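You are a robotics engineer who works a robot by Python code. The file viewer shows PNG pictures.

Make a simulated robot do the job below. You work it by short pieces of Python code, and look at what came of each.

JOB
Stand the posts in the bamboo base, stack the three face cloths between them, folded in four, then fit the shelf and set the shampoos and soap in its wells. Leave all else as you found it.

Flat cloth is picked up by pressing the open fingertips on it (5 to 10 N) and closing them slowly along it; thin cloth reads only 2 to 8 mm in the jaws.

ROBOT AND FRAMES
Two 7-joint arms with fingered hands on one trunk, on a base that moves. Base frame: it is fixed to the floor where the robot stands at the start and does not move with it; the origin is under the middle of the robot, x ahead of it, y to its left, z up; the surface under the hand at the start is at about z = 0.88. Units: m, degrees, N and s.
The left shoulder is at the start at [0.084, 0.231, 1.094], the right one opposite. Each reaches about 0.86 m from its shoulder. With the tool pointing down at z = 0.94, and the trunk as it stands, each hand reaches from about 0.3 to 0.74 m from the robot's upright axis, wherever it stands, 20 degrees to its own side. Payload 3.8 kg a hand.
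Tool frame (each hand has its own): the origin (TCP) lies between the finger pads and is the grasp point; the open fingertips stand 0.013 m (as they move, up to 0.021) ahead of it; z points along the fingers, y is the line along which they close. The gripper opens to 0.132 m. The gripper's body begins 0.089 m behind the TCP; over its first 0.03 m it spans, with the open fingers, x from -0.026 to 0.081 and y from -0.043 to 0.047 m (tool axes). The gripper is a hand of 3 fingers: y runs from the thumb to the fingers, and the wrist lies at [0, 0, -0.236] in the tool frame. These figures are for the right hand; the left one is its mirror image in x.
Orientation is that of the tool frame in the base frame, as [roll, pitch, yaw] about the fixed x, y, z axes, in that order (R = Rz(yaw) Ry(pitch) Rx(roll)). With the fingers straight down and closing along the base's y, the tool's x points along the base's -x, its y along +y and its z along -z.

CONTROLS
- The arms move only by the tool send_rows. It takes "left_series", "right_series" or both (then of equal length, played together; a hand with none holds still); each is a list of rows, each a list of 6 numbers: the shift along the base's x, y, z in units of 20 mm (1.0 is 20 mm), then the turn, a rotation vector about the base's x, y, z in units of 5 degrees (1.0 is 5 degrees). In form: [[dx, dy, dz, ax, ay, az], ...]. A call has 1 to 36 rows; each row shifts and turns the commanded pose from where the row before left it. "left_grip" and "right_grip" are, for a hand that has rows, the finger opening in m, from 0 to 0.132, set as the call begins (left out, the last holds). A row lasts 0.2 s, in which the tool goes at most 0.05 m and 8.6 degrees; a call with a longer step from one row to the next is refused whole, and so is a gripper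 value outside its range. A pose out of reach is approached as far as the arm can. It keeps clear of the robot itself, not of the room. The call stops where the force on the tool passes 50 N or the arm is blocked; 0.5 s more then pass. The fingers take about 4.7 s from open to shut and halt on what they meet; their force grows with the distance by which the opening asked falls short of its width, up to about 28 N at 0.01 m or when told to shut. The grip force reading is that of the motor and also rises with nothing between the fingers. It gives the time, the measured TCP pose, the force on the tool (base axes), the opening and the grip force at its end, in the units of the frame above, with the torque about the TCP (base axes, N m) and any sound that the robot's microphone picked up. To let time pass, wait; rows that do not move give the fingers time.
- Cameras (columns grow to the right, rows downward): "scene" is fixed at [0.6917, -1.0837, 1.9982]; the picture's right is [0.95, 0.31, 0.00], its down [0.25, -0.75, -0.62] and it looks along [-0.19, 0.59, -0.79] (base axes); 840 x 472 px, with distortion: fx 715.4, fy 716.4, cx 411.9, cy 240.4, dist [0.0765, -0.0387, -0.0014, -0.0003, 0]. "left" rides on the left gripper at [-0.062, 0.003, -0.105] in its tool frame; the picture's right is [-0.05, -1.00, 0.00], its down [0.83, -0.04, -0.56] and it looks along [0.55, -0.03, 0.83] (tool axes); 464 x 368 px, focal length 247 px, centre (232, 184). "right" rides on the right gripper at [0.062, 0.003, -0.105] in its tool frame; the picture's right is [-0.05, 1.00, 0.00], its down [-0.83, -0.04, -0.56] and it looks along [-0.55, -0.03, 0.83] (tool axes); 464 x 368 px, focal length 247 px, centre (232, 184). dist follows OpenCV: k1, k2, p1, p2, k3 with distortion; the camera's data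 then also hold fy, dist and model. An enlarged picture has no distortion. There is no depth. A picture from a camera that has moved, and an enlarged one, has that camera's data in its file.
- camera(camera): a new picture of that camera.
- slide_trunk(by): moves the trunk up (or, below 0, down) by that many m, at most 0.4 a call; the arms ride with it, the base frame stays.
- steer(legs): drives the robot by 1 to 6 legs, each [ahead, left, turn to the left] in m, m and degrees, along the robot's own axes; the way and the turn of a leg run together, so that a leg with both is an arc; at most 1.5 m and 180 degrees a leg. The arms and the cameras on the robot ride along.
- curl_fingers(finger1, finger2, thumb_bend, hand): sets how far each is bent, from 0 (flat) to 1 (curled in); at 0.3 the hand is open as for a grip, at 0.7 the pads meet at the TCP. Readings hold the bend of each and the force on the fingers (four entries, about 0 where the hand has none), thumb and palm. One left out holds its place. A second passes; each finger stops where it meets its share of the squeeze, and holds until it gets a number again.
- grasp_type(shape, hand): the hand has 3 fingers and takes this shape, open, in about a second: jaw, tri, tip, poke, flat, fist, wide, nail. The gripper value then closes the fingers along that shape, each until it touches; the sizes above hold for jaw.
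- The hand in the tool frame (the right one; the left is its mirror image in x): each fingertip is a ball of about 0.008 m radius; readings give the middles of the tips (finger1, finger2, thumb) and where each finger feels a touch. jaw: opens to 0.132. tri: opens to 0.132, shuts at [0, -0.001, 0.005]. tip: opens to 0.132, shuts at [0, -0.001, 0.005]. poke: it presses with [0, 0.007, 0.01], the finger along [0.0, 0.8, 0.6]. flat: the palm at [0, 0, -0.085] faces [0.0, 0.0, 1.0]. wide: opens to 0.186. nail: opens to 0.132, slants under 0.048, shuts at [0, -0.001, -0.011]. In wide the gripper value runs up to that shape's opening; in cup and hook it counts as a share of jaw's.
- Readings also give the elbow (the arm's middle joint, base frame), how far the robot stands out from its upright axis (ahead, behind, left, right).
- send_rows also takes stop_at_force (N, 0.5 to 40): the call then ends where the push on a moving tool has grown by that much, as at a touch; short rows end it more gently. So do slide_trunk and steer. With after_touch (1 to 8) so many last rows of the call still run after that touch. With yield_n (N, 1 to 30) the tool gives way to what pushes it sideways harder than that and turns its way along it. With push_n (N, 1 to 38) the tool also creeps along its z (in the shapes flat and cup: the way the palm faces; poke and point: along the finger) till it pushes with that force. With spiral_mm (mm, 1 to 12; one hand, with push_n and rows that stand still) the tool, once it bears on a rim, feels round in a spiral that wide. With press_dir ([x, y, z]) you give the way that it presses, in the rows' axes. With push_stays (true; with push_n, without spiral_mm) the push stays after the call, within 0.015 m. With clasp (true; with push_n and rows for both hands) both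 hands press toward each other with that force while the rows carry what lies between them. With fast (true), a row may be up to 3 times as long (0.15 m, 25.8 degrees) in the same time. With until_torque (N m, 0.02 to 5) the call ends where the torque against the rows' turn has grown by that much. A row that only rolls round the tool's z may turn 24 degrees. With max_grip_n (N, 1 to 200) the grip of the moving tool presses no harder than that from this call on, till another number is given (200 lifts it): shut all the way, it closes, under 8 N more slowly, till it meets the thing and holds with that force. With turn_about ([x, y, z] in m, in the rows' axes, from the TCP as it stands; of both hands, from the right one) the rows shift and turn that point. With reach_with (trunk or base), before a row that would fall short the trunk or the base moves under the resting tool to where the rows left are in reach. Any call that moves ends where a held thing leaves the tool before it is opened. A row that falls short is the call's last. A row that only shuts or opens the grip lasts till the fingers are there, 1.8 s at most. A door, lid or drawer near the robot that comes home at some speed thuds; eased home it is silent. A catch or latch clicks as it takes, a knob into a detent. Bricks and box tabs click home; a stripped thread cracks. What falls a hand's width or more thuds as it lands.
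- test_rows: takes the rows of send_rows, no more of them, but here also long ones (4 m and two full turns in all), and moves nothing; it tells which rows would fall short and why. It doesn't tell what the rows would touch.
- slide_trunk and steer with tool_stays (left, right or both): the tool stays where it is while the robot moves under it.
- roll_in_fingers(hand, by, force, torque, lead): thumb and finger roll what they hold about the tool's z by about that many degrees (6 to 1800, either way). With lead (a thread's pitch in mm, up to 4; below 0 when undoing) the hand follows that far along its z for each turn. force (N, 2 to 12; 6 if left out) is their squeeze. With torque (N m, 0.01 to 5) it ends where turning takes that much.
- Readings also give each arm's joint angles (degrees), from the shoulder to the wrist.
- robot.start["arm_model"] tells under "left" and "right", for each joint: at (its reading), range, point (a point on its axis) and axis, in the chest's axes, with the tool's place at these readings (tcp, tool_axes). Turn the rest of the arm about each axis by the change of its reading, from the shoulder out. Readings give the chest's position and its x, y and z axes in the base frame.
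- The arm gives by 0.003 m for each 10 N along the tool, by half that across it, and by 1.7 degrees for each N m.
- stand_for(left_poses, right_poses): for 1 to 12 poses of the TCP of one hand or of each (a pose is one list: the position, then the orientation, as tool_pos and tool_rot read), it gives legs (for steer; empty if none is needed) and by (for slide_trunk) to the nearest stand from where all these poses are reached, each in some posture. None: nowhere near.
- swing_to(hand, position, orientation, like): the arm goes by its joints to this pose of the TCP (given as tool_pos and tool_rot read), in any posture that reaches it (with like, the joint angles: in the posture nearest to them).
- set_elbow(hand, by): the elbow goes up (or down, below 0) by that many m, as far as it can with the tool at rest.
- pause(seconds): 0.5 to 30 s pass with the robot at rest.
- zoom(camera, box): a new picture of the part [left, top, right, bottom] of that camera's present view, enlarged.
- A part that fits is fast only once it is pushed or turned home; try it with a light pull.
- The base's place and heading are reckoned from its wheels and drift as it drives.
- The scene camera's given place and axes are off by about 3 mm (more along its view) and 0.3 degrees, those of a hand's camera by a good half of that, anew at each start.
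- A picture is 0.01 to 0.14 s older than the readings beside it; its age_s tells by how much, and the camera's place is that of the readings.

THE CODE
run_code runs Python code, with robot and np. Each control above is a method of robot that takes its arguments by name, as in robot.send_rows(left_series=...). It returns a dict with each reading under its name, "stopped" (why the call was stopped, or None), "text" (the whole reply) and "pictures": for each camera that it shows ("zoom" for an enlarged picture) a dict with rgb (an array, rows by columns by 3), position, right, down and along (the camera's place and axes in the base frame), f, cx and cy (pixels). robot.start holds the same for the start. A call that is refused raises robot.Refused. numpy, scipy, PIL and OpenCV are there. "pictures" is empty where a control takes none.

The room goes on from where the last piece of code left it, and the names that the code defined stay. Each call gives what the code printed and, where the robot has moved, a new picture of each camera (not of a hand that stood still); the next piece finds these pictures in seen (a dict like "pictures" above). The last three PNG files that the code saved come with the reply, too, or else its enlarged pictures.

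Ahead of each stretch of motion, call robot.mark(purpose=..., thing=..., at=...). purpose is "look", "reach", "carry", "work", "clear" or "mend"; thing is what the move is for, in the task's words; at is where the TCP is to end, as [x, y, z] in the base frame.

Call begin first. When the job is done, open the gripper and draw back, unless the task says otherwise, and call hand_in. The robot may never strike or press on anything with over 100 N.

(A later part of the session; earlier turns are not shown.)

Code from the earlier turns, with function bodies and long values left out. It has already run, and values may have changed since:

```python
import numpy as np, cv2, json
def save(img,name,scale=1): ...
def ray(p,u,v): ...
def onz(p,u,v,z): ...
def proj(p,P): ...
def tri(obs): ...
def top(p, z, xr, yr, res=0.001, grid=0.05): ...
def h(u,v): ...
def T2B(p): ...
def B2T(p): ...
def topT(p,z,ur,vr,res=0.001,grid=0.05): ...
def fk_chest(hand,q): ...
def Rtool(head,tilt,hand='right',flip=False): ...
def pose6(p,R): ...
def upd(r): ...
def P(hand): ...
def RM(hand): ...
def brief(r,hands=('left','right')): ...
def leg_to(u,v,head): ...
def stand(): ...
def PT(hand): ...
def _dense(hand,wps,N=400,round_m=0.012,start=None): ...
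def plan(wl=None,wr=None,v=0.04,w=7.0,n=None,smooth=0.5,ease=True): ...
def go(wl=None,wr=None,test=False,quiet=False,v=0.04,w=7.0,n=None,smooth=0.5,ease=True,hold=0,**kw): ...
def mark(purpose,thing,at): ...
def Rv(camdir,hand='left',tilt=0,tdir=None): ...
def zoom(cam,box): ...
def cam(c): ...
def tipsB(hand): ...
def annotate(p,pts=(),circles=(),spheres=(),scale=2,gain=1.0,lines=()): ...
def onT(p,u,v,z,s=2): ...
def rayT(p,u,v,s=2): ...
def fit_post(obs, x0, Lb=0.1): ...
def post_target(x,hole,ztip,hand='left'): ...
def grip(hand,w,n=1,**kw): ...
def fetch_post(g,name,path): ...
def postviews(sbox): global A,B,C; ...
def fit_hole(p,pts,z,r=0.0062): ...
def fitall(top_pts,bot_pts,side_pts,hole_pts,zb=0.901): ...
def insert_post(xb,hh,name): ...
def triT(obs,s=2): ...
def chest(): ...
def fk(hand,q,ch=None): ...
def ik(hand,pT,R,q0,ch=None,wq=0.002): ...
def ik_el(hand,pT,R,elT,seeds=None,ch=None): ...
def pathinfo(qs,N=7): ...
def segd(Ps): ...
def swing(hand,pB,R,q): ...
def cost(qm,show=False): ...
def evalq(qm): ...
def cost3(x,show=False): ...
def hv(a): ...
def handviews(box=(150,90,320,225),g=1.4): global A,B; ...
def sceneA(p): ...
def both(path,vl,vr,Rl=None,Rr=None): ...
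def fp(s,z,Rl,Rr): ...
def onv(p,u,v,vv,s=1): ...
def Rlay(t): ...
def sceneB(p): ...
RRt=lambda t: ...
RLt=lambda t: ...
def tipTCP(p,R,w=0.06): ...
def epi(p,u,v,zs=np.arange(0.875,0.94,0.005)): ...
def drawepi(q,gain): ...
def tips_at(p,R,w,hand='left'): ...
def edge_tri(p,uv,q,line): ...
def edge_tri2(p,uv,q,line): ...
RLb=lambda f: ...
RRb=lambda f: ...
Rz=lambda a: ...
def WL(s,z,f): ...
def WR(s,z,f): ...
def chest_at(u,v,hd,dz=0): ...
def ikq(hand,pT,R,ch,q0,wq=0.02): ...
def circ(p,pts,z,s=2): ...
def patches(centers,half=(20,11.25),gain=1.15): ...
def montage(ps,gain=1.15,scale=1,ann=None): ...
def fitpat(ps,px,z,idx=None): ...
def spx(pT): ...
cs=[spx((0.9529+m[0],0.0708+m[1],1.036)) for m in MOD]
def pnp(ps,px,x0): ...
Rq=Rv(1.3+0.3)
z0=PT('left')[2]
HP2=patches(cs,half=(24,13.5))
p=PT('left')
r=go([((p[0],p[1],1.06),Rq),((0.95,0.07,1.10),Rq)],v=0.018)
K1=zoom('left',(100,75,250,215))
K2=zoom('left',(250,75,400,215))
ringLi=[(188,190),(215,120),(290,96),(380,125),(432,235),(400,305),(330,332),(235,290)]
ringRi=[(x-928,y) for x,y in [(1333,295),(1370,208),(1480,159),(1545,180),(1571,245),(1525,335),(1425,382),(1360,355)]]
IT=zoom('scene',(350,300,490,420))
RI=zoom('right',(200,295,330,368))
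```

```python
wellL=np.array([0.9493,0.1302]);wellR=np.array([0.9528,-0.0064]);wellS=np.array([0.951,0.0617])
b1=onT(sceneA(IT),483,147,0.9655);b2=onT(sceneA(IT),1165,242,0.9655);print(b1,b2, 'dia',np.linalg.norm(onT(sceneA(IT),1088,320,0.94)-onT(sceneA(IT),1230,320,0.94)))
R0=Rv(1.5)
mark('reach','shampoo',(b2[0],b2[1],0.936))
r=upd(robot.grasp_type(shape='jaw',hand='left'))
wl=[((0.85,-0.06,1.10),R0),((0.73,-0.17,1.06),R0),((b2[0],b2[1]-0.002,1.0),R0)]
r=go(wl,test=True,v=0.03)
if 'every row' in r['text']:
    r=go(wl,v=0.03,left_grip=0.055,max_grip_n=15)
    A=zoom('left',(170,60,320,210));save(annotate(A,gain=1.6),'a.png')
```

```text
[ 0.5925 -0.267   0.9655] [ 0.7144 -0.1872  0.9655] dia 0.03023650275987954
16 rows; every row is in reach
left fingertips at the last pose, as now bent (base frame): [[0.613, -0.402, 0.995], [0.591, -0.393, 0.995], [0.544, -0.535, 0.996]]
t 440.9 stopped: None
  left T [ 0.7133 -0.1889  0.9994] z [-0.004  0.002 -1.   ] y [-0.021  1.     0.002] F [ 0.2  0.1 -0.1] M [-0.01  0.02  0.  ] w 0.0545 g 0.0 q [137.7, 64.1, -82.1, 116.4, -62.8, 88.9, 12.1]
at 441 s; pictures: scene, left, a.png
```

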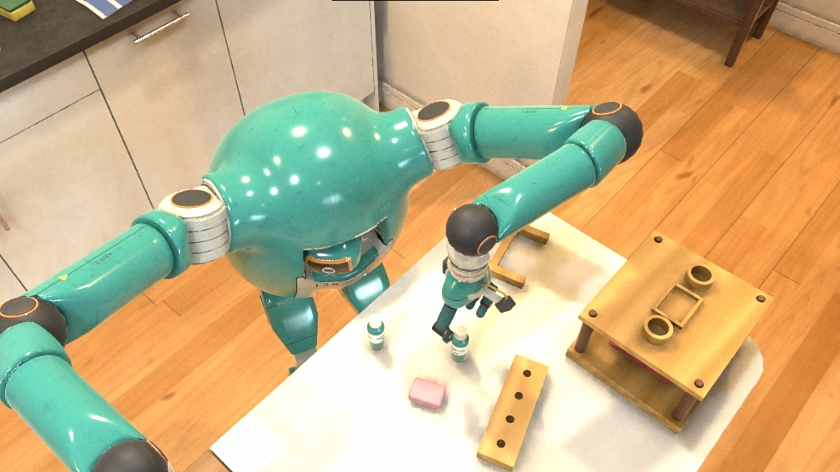

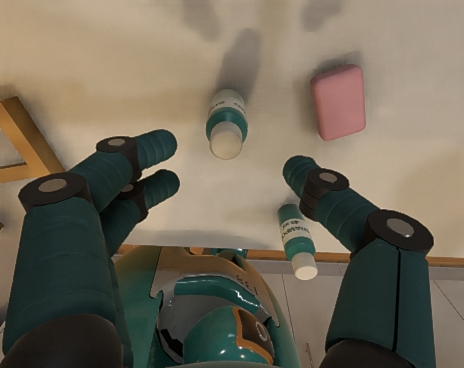

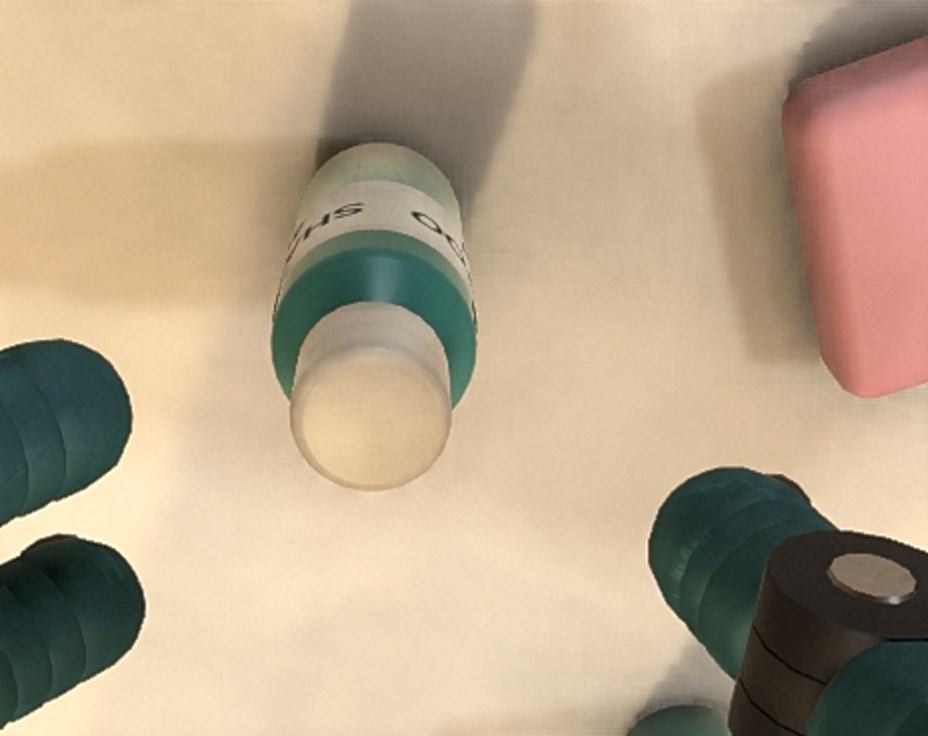

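```python
Lc=seen['left']
print('cap',onT(A,372,420,0.9655),'base',circ(A,[(316,172),(345,148),(382,142),(420,152),(448,178)],0.880)[0])
print('shoulder',circ(A,[(272,340),(285,290),(325,257),(380,246),(435,265),(470,310),(476,345)],0.943)[0])
A2=zoom('left',(265,195,335,290));A3=zoom('left',(295,50,385,150))
save(np.hstack([annotate(A2,gain=1.6),annotate(A3,gain=1.6)]),'a.png')
```

```text
cap [ 0.7104 -0.1864  0.9655] base [ 0.7091 -0.186   0.0151]
shoulder [ 0.7109 -0.1861  0.0143]
at 441 s; pictures: a.png
```

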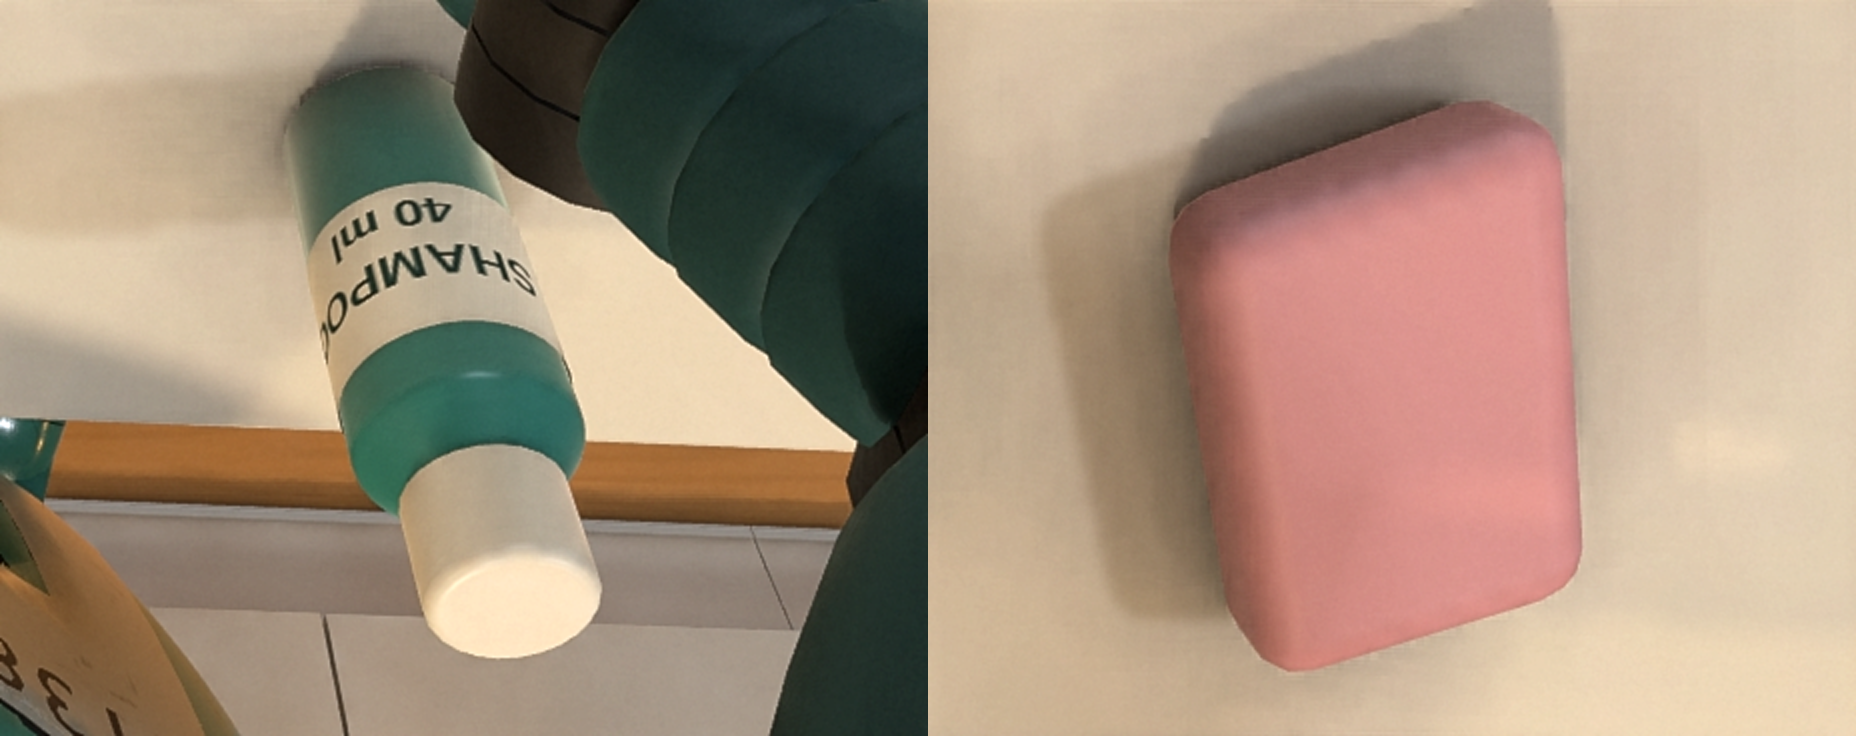

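```python
sh1=onT(A2,513,605,0.9655);print('other',sh1)
g=(0.7124,-0.1875)
r=go([((*g,0.97),R0),((*g,0.935),R0)],v=0.018,left_grip=0.045)
r=upd(robot.send_rows(left_series=[[0]*6]*2,left_grip=0.0));brief(r,['left']);print(r['left_fingertips'],r['left_finger forces'])
Bg=zoom('left',(170,70,310,210));save(annotate(Bg,gain=1.6),'a.png')
```

```text
other [ 0.5923 -0.2649  0.9655]
t 442.4 stopped: None
  left T [ 0.7131 -0.1883  0.9353] z [-0.003 -0.    -1.   ] y [-0.03  1.    0.  ] F [ 0.1  0.  -0.2] M [0. 0. 0.] w 0.0449 g 0.0 q [131.2, 63.3, -84.8, 121.1, -70.6, 82.8, 15.4]
t 444.2 stopped: None
  left T [ 0.713  -0.1883  0.9356] z [-0.003 -0.    -1.   ] y [-0.031  1.    -0.   ] F [ 0.2  0.1 -0.2] M [0.01 0.01 0.  ] w 0.0238 g 15.2 q [131.2, 63.3, -84.8, 121.1, -70.6, 82.8, 15.4]
[[-0.0122, 0.017, 0.0051], [0.0123, 0.0189, 0.0043], [-0.0008, -0.0205, 0.0026]] [6.0, 6.3, 0.0, 0.0, 12.2, 0.0]
at 444 s; pictures: scene, left, a.png
```

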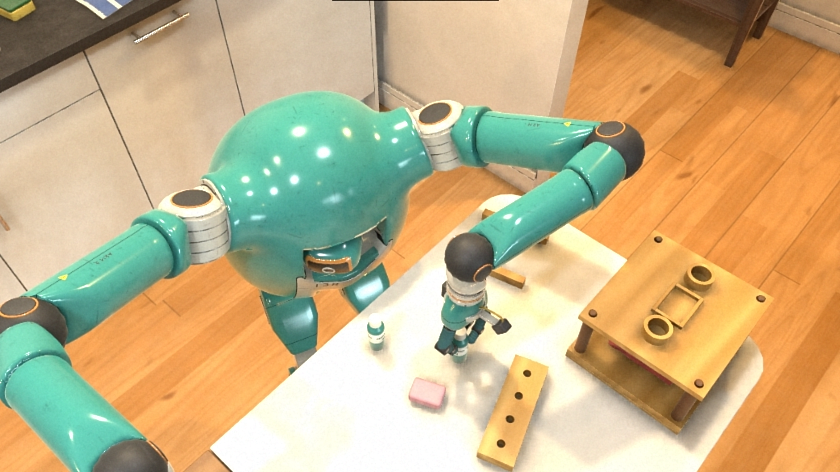

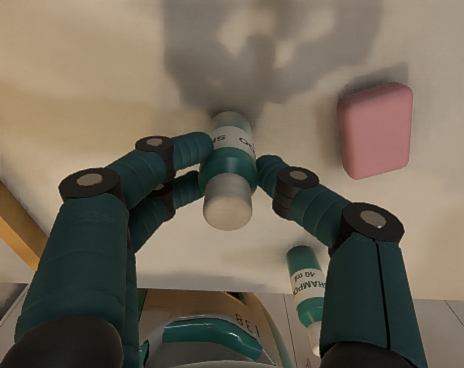

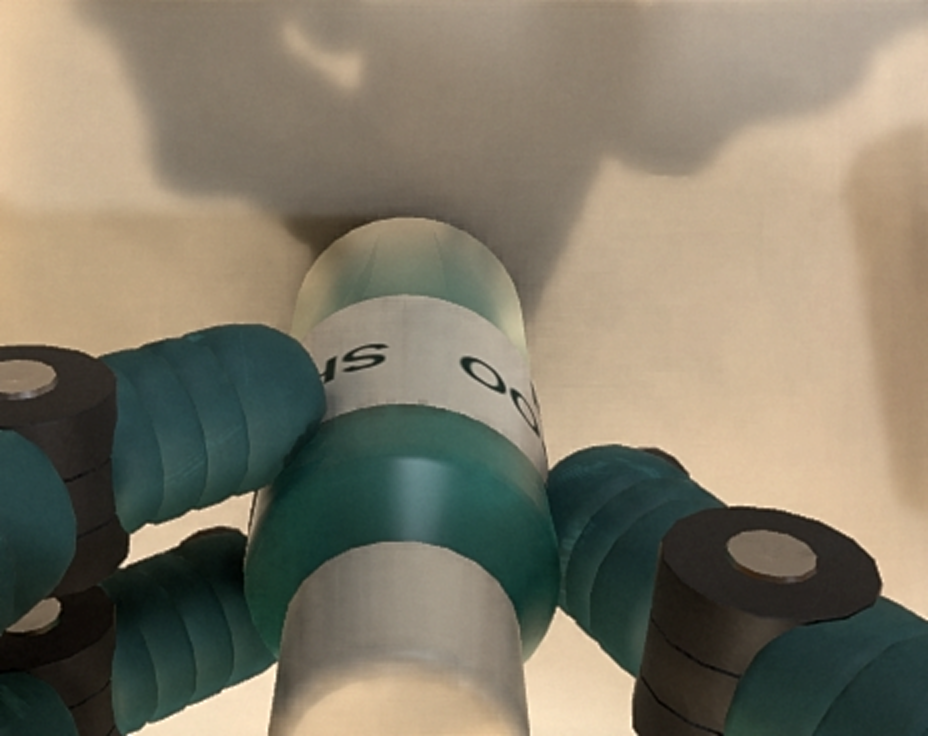

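```python
bb=circ(Bg,[(300,290),(325,248),(365,224),(410,217),(455,226),(495,255),(518,295)],0.881);print(bb)
off=bb[0][:2]-PT('left')[:2];hb=PT('left')[2]-0.879;print(off,hb)
tW=wellL-off
mark('carry','shampoo',(*tW,1.013+hb))
wl=[((0.715,-0.183,1.0),R0),((0.77,-0.08,1.09),R0),((0.87,0.07,1.112),R0),((tW[0],tW[1],1.108),R0),((tW[0],tW[1],1.096),R0)]
r=go(wl,test=True,v=0.03)
if 'every row' in r['text']:
    r=go(wl,v=0.03)
    A=zoom('left',(170,70,310,210));Z=zoom('scene',(670,220,750,295))
    save(annotate(A,gain=1.7),'a.png');save(annotate(Z,gain=1.15,scale=1.5),'z.png')
```

```text
(array([ 0.71  , -0.1876,  0.0148]), array([-0.08,  0.13, -0.  , -0.08,  0.02, -0.01,  0.02]))
[-0.003   0.0007] 0.056599999999999984
19 rows; every row is in reach
left fingertips at the last pose, as now bent (base frame): [[0.939, -0.261, 1.091], [0.918, -0.25, 1.091], [0.914, -0.29, 1.093]]
t 448.4 stopped: None
  left T [0.9529 0.1297 1.0957] z [ 0.007 -0.003 -1.   ] y [-0.024  1.    -0.003] F [ 0.1  0.  -0.8] M [ 0.   -0.01  0.  ] w 0.0235 g 15.3 q [134.8, 87.5, -83.1, 64.5, -78.3, 113.5, -61.0]
at 448 s; pictures: scene, left, a.png, z.png
```

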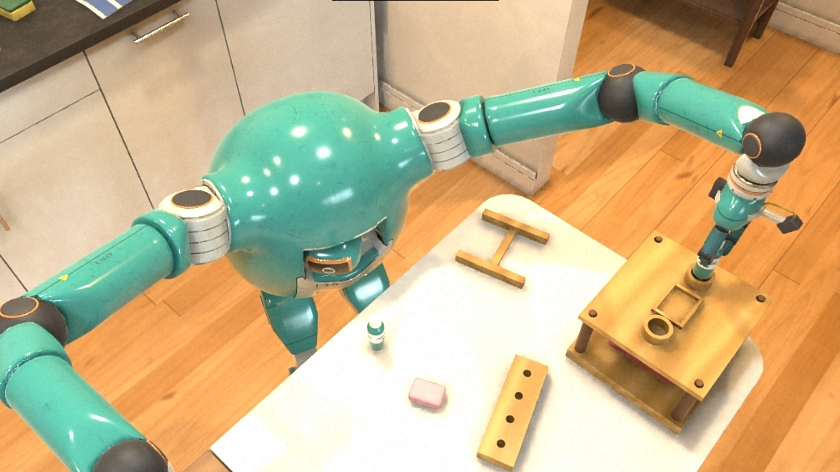

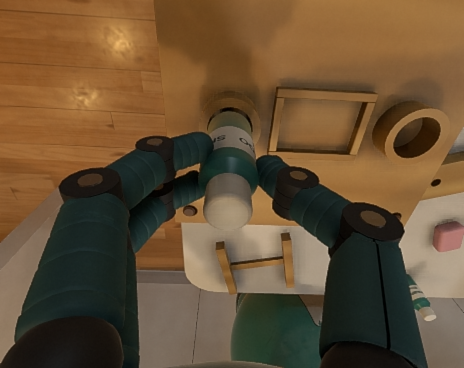

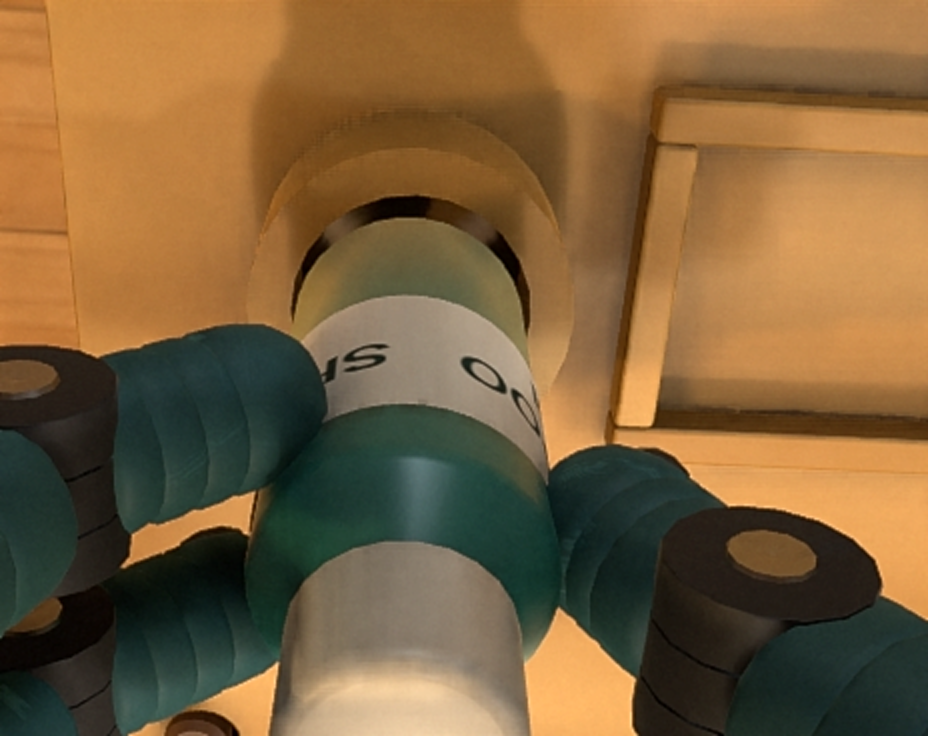

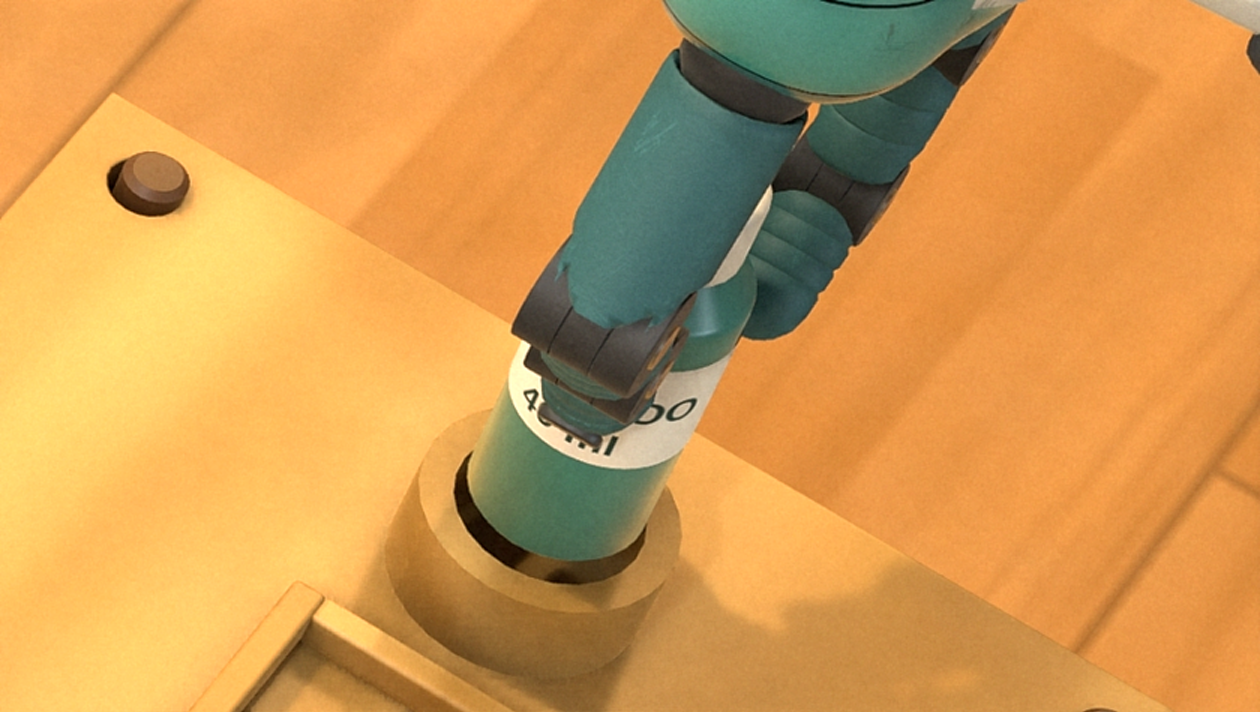

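```python
t=(tW[0]-0.0002,tW[1]-0.0002)
r=go([((*t,1.076),R0),((*t,1.066),R0)],v=0.004,ease=False,smooth=0,stop_at_force=3)
print('bottom z',PT('left')[2]-hb)
```

```text
t 450.5 stopped: stopped in row 8 (left hand): the force on the tool changed by as much as was asked; the commanded pose now lies on the row's line, as far along as the tool got
  left T [0.952  0.1292 1.0737] z [-0.003 -0.    -1.   ] y [-0.024  1.     0.   ] F [1.  0.3 0.3] M [-0.   -0.02  0.  ] w 0.0232 g 15.1 q [132.0, 89.0, -83.1, 67.8, -77.2, 111.0, -59.8]
bottom z 1.0171000000000001
at 450 s; pictures: scene, left
```

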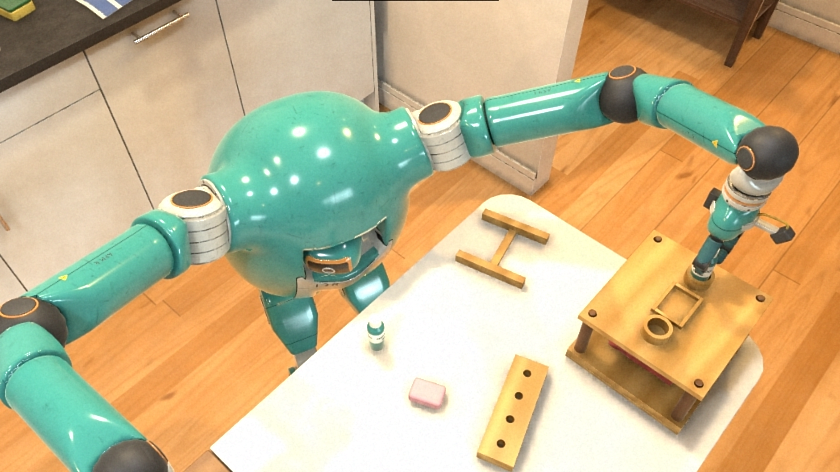

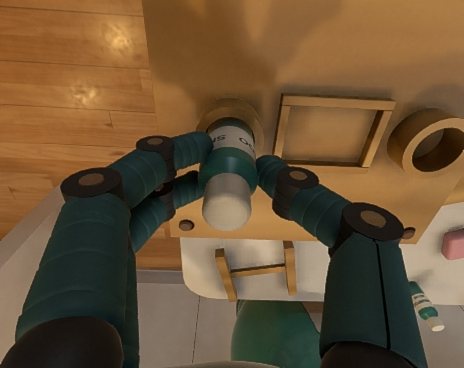

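```python
A=zoom('left',(170,70,310,210));Z=zoom('scene',(670,235,750,310))
save(annotate(A,gain=1.7),'a.png');save(annotate(Z,gain=1.15,scale=1.5),'z.png')
```

```text
at 450 s; pictures: a.png, z.png
```

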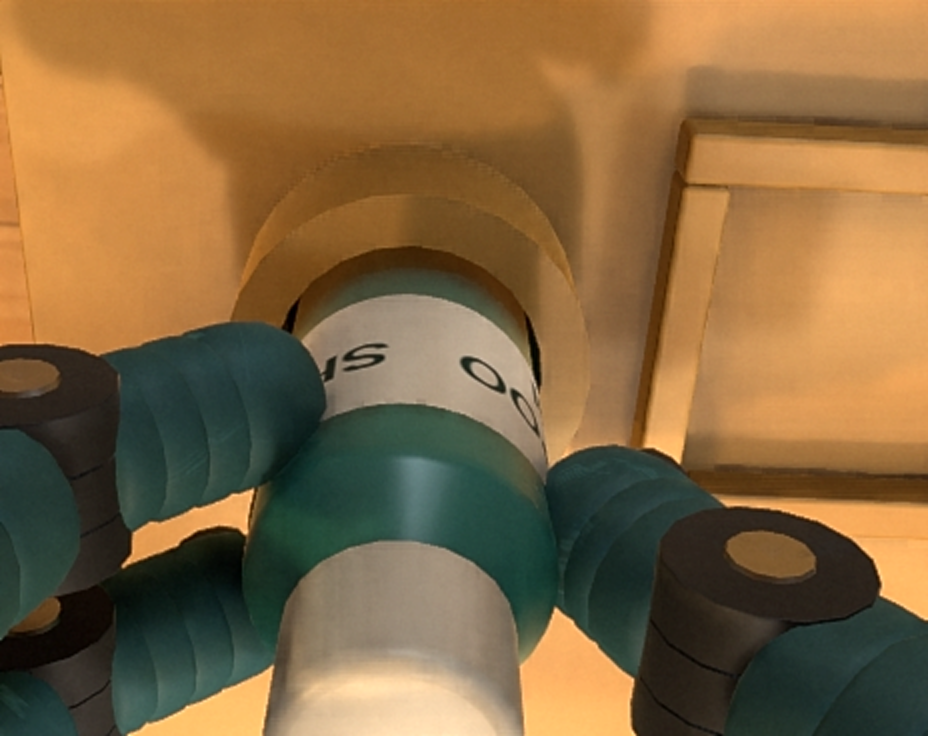

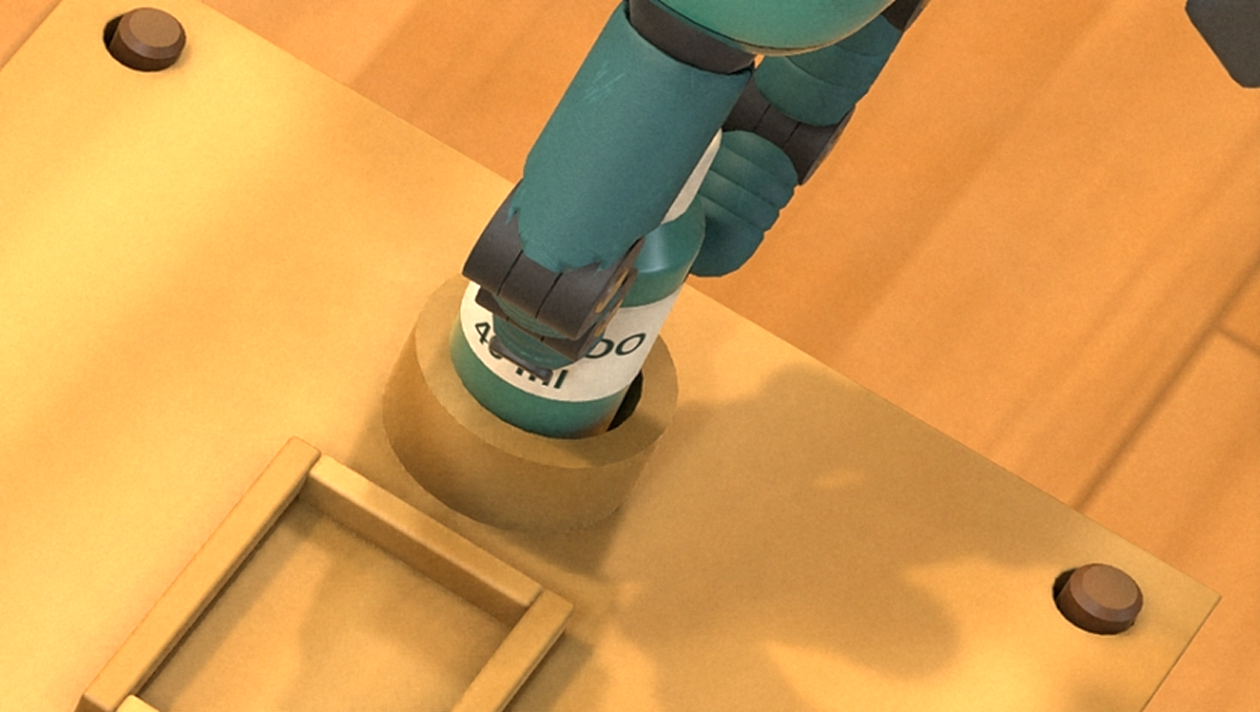

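```python
p=PT('left');t=(p[0]+0.0014,p[1])
r=go([((*t,p[2]-0.001),R0),((*t,1.065),R0)],v=0.002,ease=False,smooth=0,stop_at_force=4)
print('bottom z',PT('left')[2]-hb)
```

```text
t 451.7 stopped: stopped in row 4 (left hand): the force on the tool changed by as much as was asked; the commanded pose now lies on the row's line, as far along as the tool got
  left T [0.9525 0.1291 1.0733] z [-0.003 -0.    -1.   ] y [-0.024  1.     0.   ] F [0.9 0.4 1.1] M [ 0.01 -0.01 -0.01] w 0.0232 g 15.4 q [131.8, 88.8, -82.9, 67.7, -77.3, 111.0, -59.9]
bottom z 1.0167
at 452 s; pictures: scene
```

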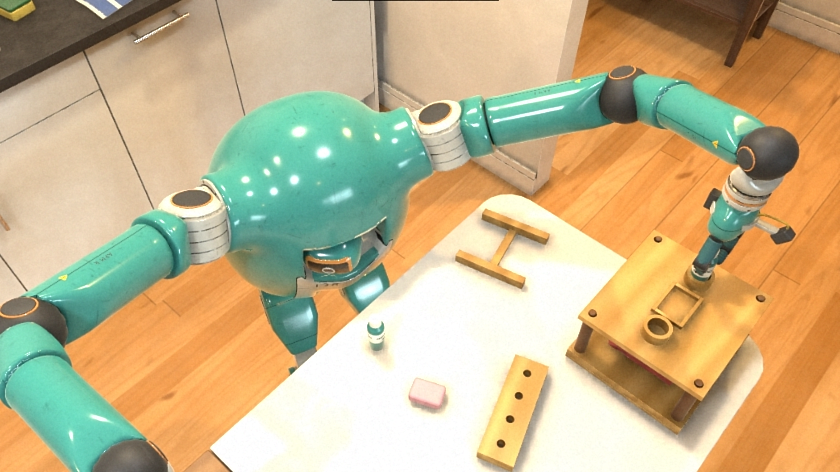

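```python
mark('clear','shampoo',(0.89,0.125,1.10))
r=upd(robot.send_rows(left_series=[[0]*6]*2,left_grip=0.05));p=PT('left')
g=(sh1[0]+0.002,sh1[1]-0.001)
wl=[((0.925,p[1],1.09),R0),((0.885,0.122,1.10),R0)]
r=go(wl,v=0.02)
Z=zoom('scene',(670,225,750,300));save(annotate(Z,gain=1.15,scale=1.5),'z.png')
wl=[((0.76,-0.06,1.08),R0),((0.62,-0.24,1.04),R0),((*g,0.995),R0)]
r=go(wl+[((*g,0.935),R0)],test=True,v=0.035)
if 'every row' in r['text']:
    mark('reach','shampoo',(*g,0.935))
    r=go(wl,v=0.035)
    A=zoom('left',(170,60,320,210));save(annotate(A,gain=1.6),'a.png')
```

```text
t 454.7 stopped: None
  left T [0.8852 0.1225 1.1   ] z [ 0.003  0.004 -1.   ] y [-0.026  1.     0.003] F [ 0.1  0.2 -0.4] M [-0.    0.01  0.  ] w 0.0505 g 0.1 q [135.1, 97.0, -78.9, 84.7, -72.9, 115.7, -48.4]
19 rows; every row is in reach
left fingertips at the last pose, as now bent (base frame): [[0.457, -0.461, 0.93], [0.435, -0.452, 0.93], [0.42, -0.518, 0.931]]
t 458.5 stopped: None
  left T [ 0.5947 -0.2665  0.9949] z [ 0.    -0.005 -1.   ] y [-0.031  0.999 -0.005] F [ 0.1  0.1 -0.3] M [-0.02 -0.01  0.  ] w 0.0505 g 0.1 q [145.3, 45.0, -81.1, 118.4, -59.4, 81.0, 33.5]
at 458 s; pictures: scene, left, z.png, a.png
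```

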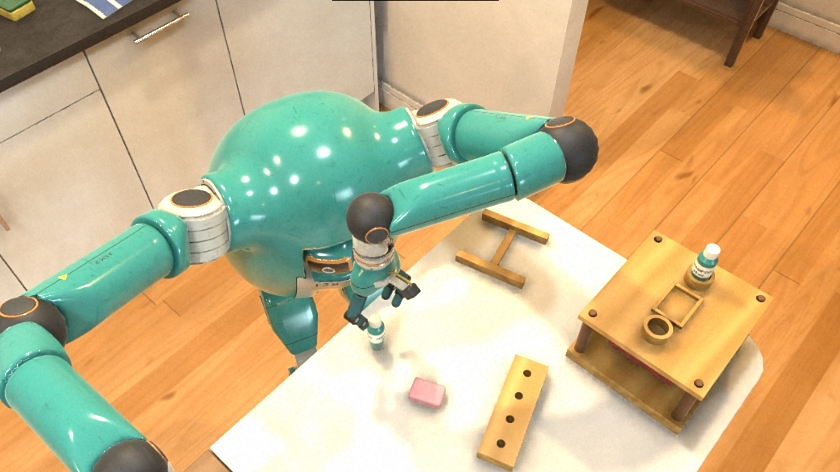

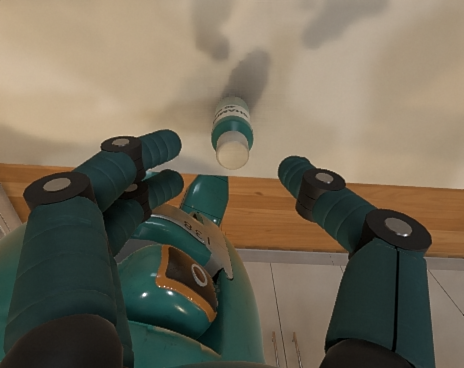

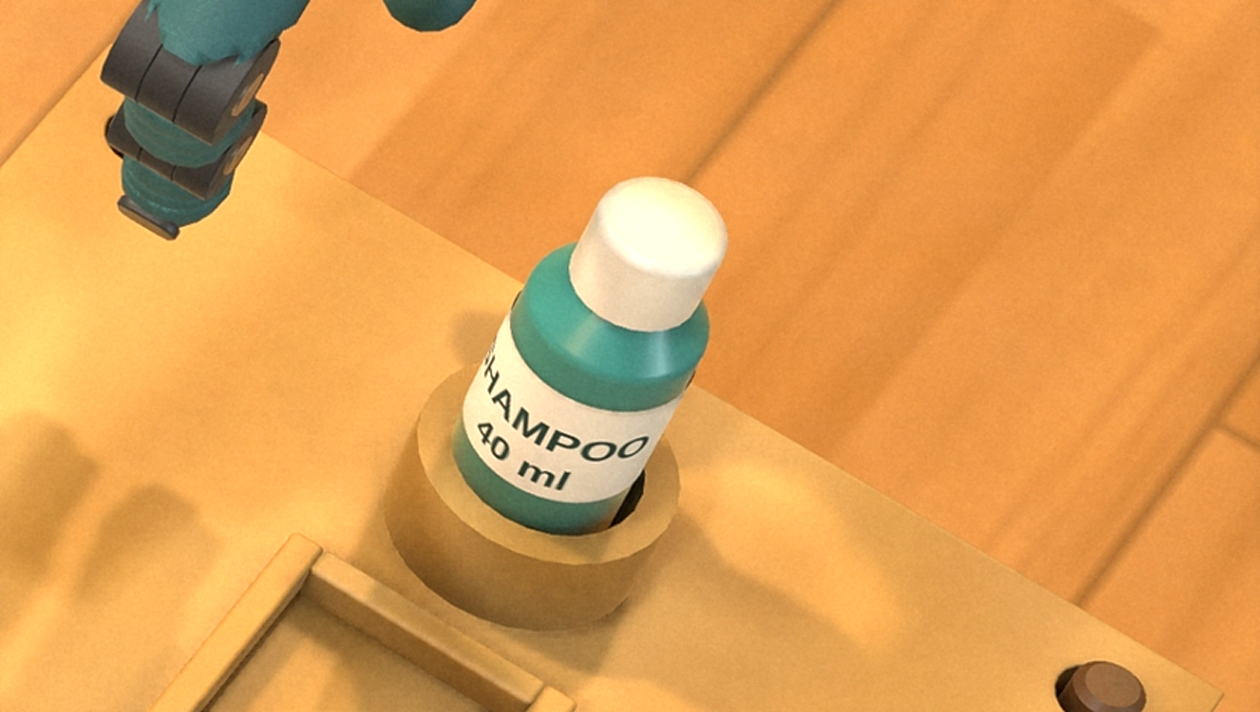

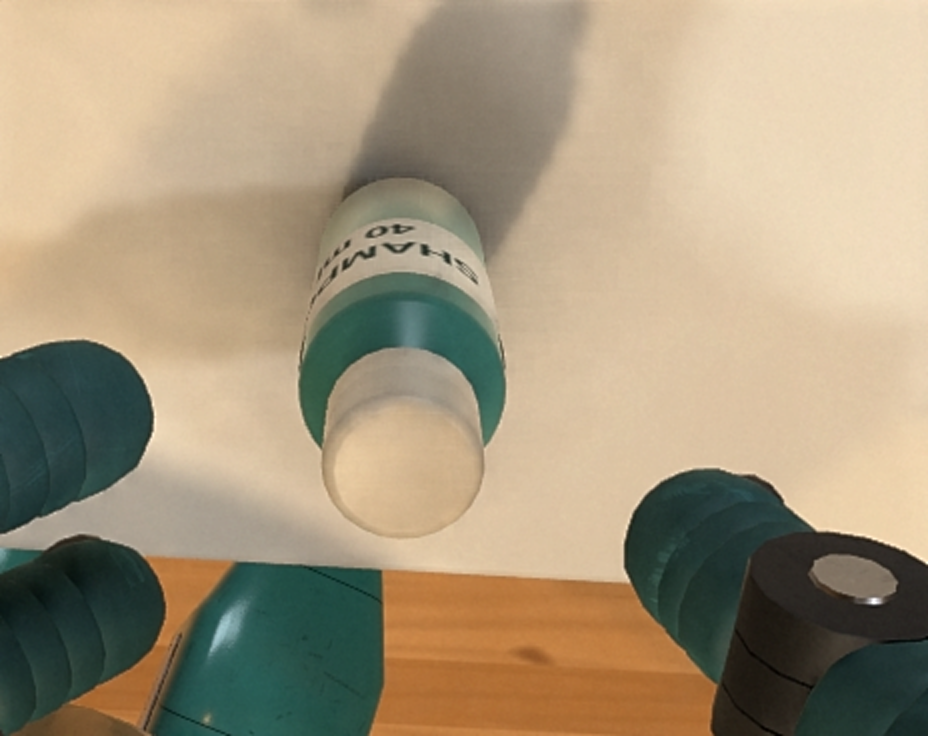

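```python
c=onT(A,403,468,0.9655);print(c,circ(A,[(300,385),(312,335),(352,302),(408,292),(462,310),(498,355),(505,390)],0.943)[0])
g=(c[0]+0.0025,c[1]-0.0013)
r=go([((*g,0.97),R0),((*g,0.935),R0)],v=0.018,left_grip=0.045)
r=upd(robot.send_rows(left_series=[[0]*6]*2,left_grip=0.0));brief(r,['left']);print(r['left_fingertips'],r['left_finger forces'])
Bg=zoom('left',(170,70,310,210));save(annotate(Bg,gain=1.6),'a.png')
```

```text
[ 0.5876 -0.2683  0.9655] [ 0.588  -0.2681  0.0143]
t 460.2 stopped: None
  left T [ 0.5896 -0.2693  0.9351] z [ 0.005  0.    -1.   ] y [-0.021  1.     0.   ] F [ 0.1  0.2 -0.3] M [-0.    0.01  0.  ] w 0.0449 g 0.1 q [142.0, 41.6, -86.1, 122.3, -66.8, 75.0, 37.5]
t 462.3 stopped: None
  left T [ 0.5897 -0.2692  0.9349] z [ 0.005  0.    -1.   ] y [-0.021  1.     0.   ] F [ 0.1  0.3 -0.3] M [-0.03  0.01  0.  ] w 0.022 g 14.5 q [141.9, 41.6, -86.1, 122.3, -66.8, 75.0, 37.5]
[[-0.0118, 0.0181, 0.0056], [0.0124, 0.0184, 0.0052], [0.0001, -0.0193, 0.0039]] [5.8, 7.0, 0.0, 0.1, 12.8, 0.0]
at 462 s; pictures: scene, left, a.png
```

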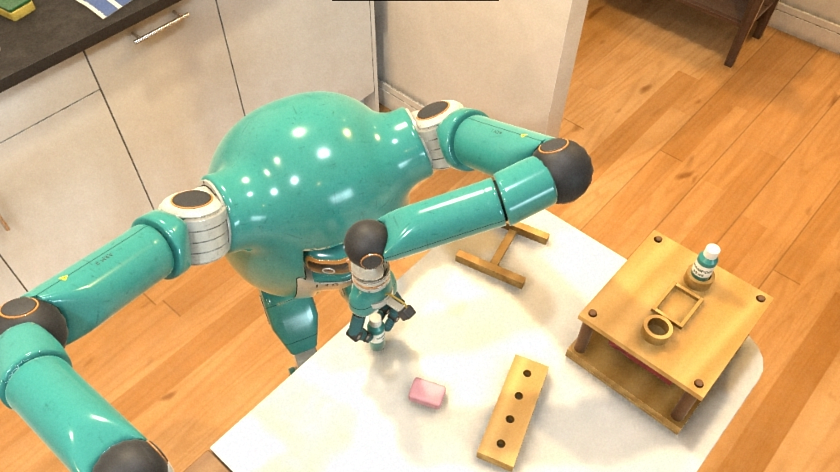

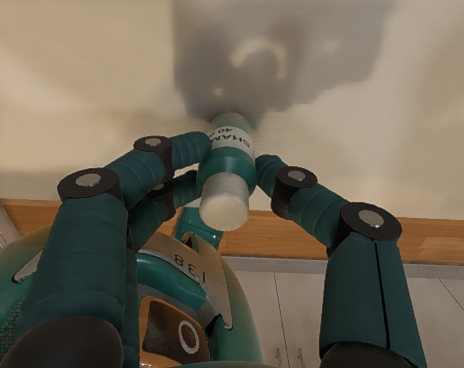

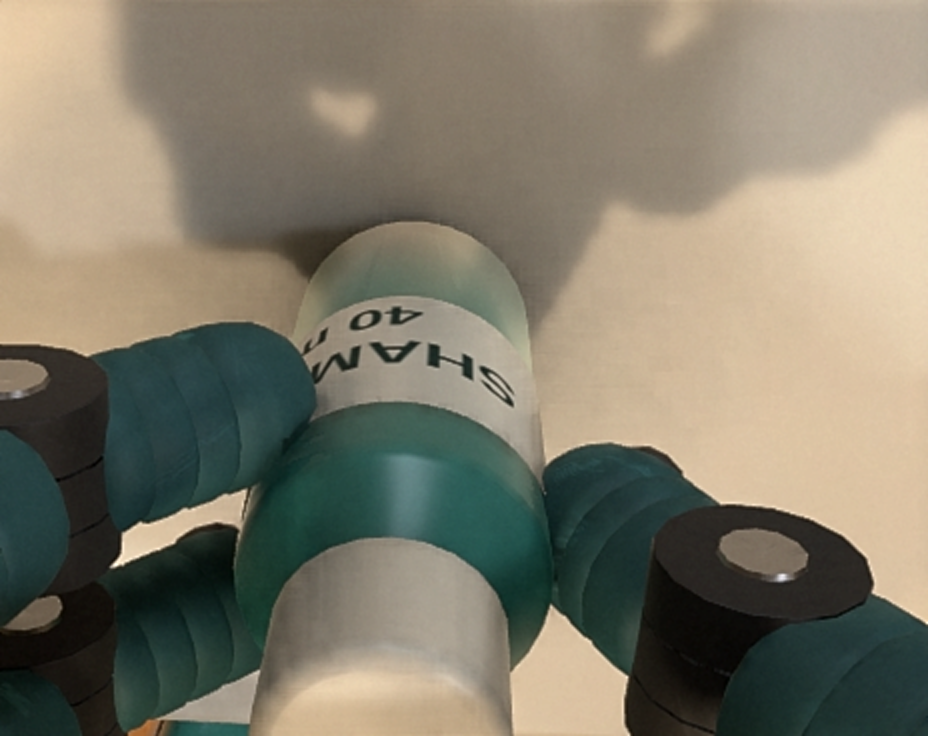

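```python
bb=circ(Bg,[(303,295),(328,253),(368,228),(415,221),(460,231),(498,260),(522,300)],0.881);print(bb)
off=bb[0][:2]-PT('left')[:2];hb=PT('left')[2]-0.879;print(off,hb)
tW=wellR-np.array([-0.003,off[1]])+np.array([0.001,0])
mark('carry','shampoo',(*tW,1.017+hb))
wl=[((0.597,-0.264,1.0),R0),((0.70,-0.18,1.09),R0),((0.87,-0.05,1.11),R0),((tW[0],tW[1],1.106),R0),((tW[0],tW[1],1.095),R0)]
r=go(wl,test=True,v=0.03)
if 'every row' in r['text']:
    r=go(wl,v=0.03)
    A=zoom('left',(170,70,310,210));Z=zoom('scene',(625,275,705,350))
    save(annotate(A,gain=1.7),'a.png');save(annotate(Z,gain=1.15,scale=1.5),'z.png')
```

```text
(array([ 0.5869, -0.269 ,  0.0148]), array([-0.08,  0.1 ,  0.04, -0.05,  0.02, -0.1 ,  0.08]))
[-0.0028  0.0002] 0.05589999999999995
21 rows; every row is in reach
left fingertips at the last pose, as now bent (base frame): [[0.888, -0.386, 1.09], [0.866, -0.376, 1.09], [0.863, -0.416, 1.091]]
t 466.9 stopped: None
  left T [ 0.957  -0.0067  1.0946] z [-0.003 -0.    -1.   ] y [-0.033  0.999 -0.   ] F [-0.1  0.2 -0.8] M [-0.02 -0.03  0.  ] w 0.022 g 15.0 q [137.8, 73.1, -86.7, 63.9, -72.4, 109.7, -46.4]
at 467 s; pictures: scene, left, a.png, z.png
```

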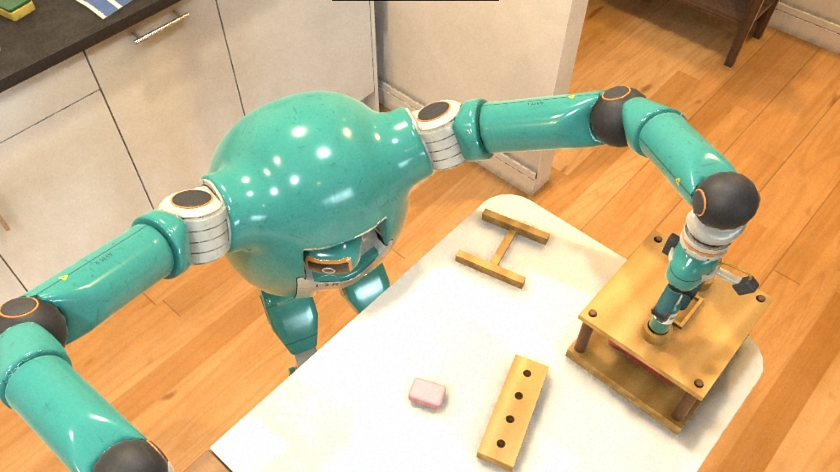

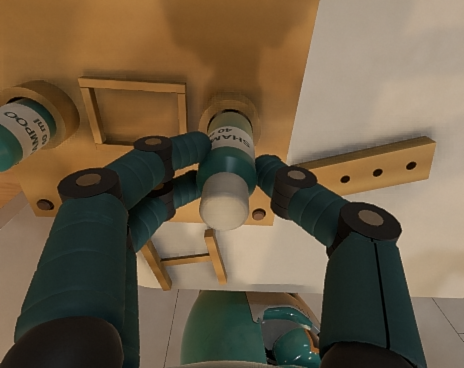

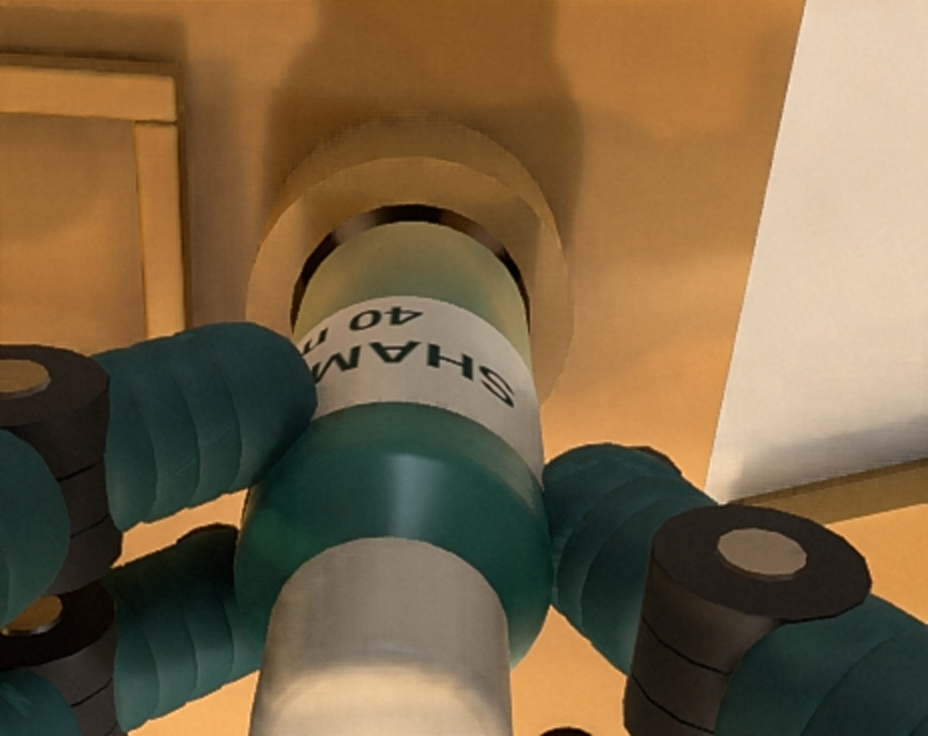

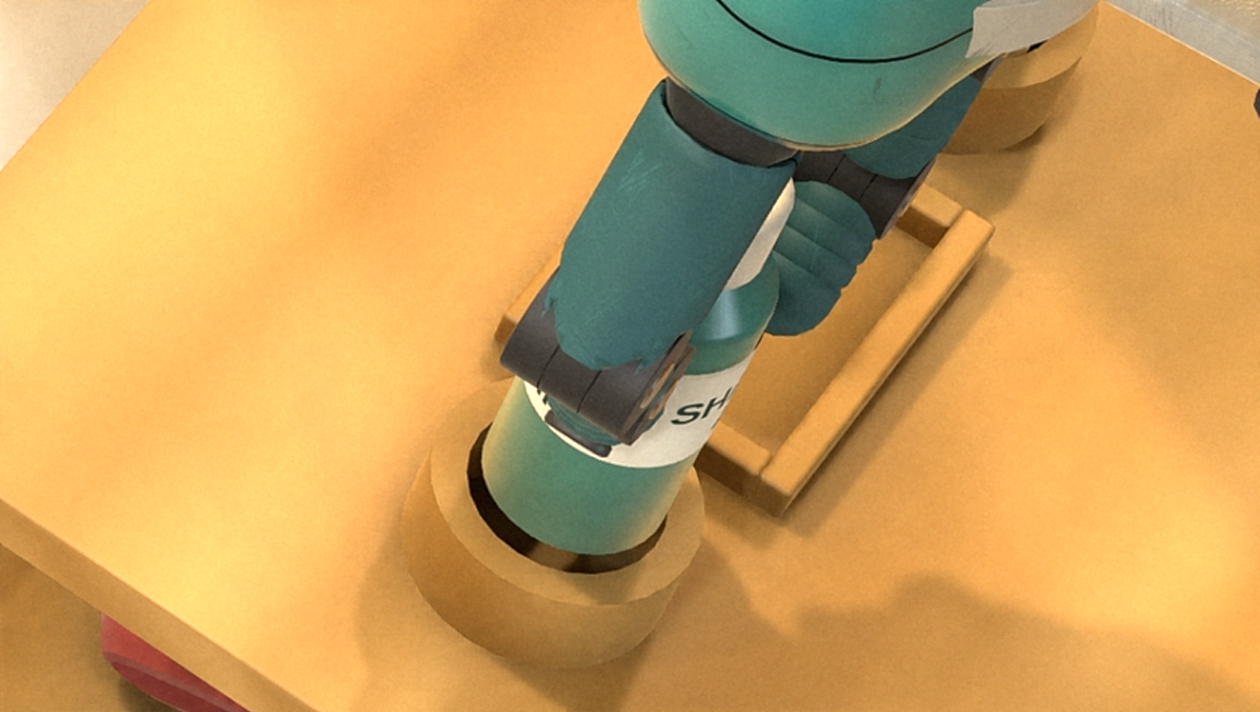

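```python
t=(tW[0]+0.0001,tW[1]+0.0002)
r=go([((*t,1.078),R0),((*t,1.068),R0)],v=0.004,ease=False,smooth=0,stop_at_force=3)
print('bottom z',PT('left')[2]-hb)
```

```text
t 469.1 stopped: stopped in row 7 (left hand): the force on the tool changed by as much as was asked; the commanded pose now lies on the row's line, as far along as the tool got
  left T [ 0.9562 -0.0064  1.0723] z [-0.002  0.002 -1.   ] y [-0.023  1.     0.002] F [0.1 0.  0. ] M [0.02 0.01 0.  ] w 0.022 g 14.7 q [135.3, 74.8, -86.4, 68.0, -72.3, 107.0, -45.3]
bottom z 1.0164
at 469 s; pictures: scene, left
```

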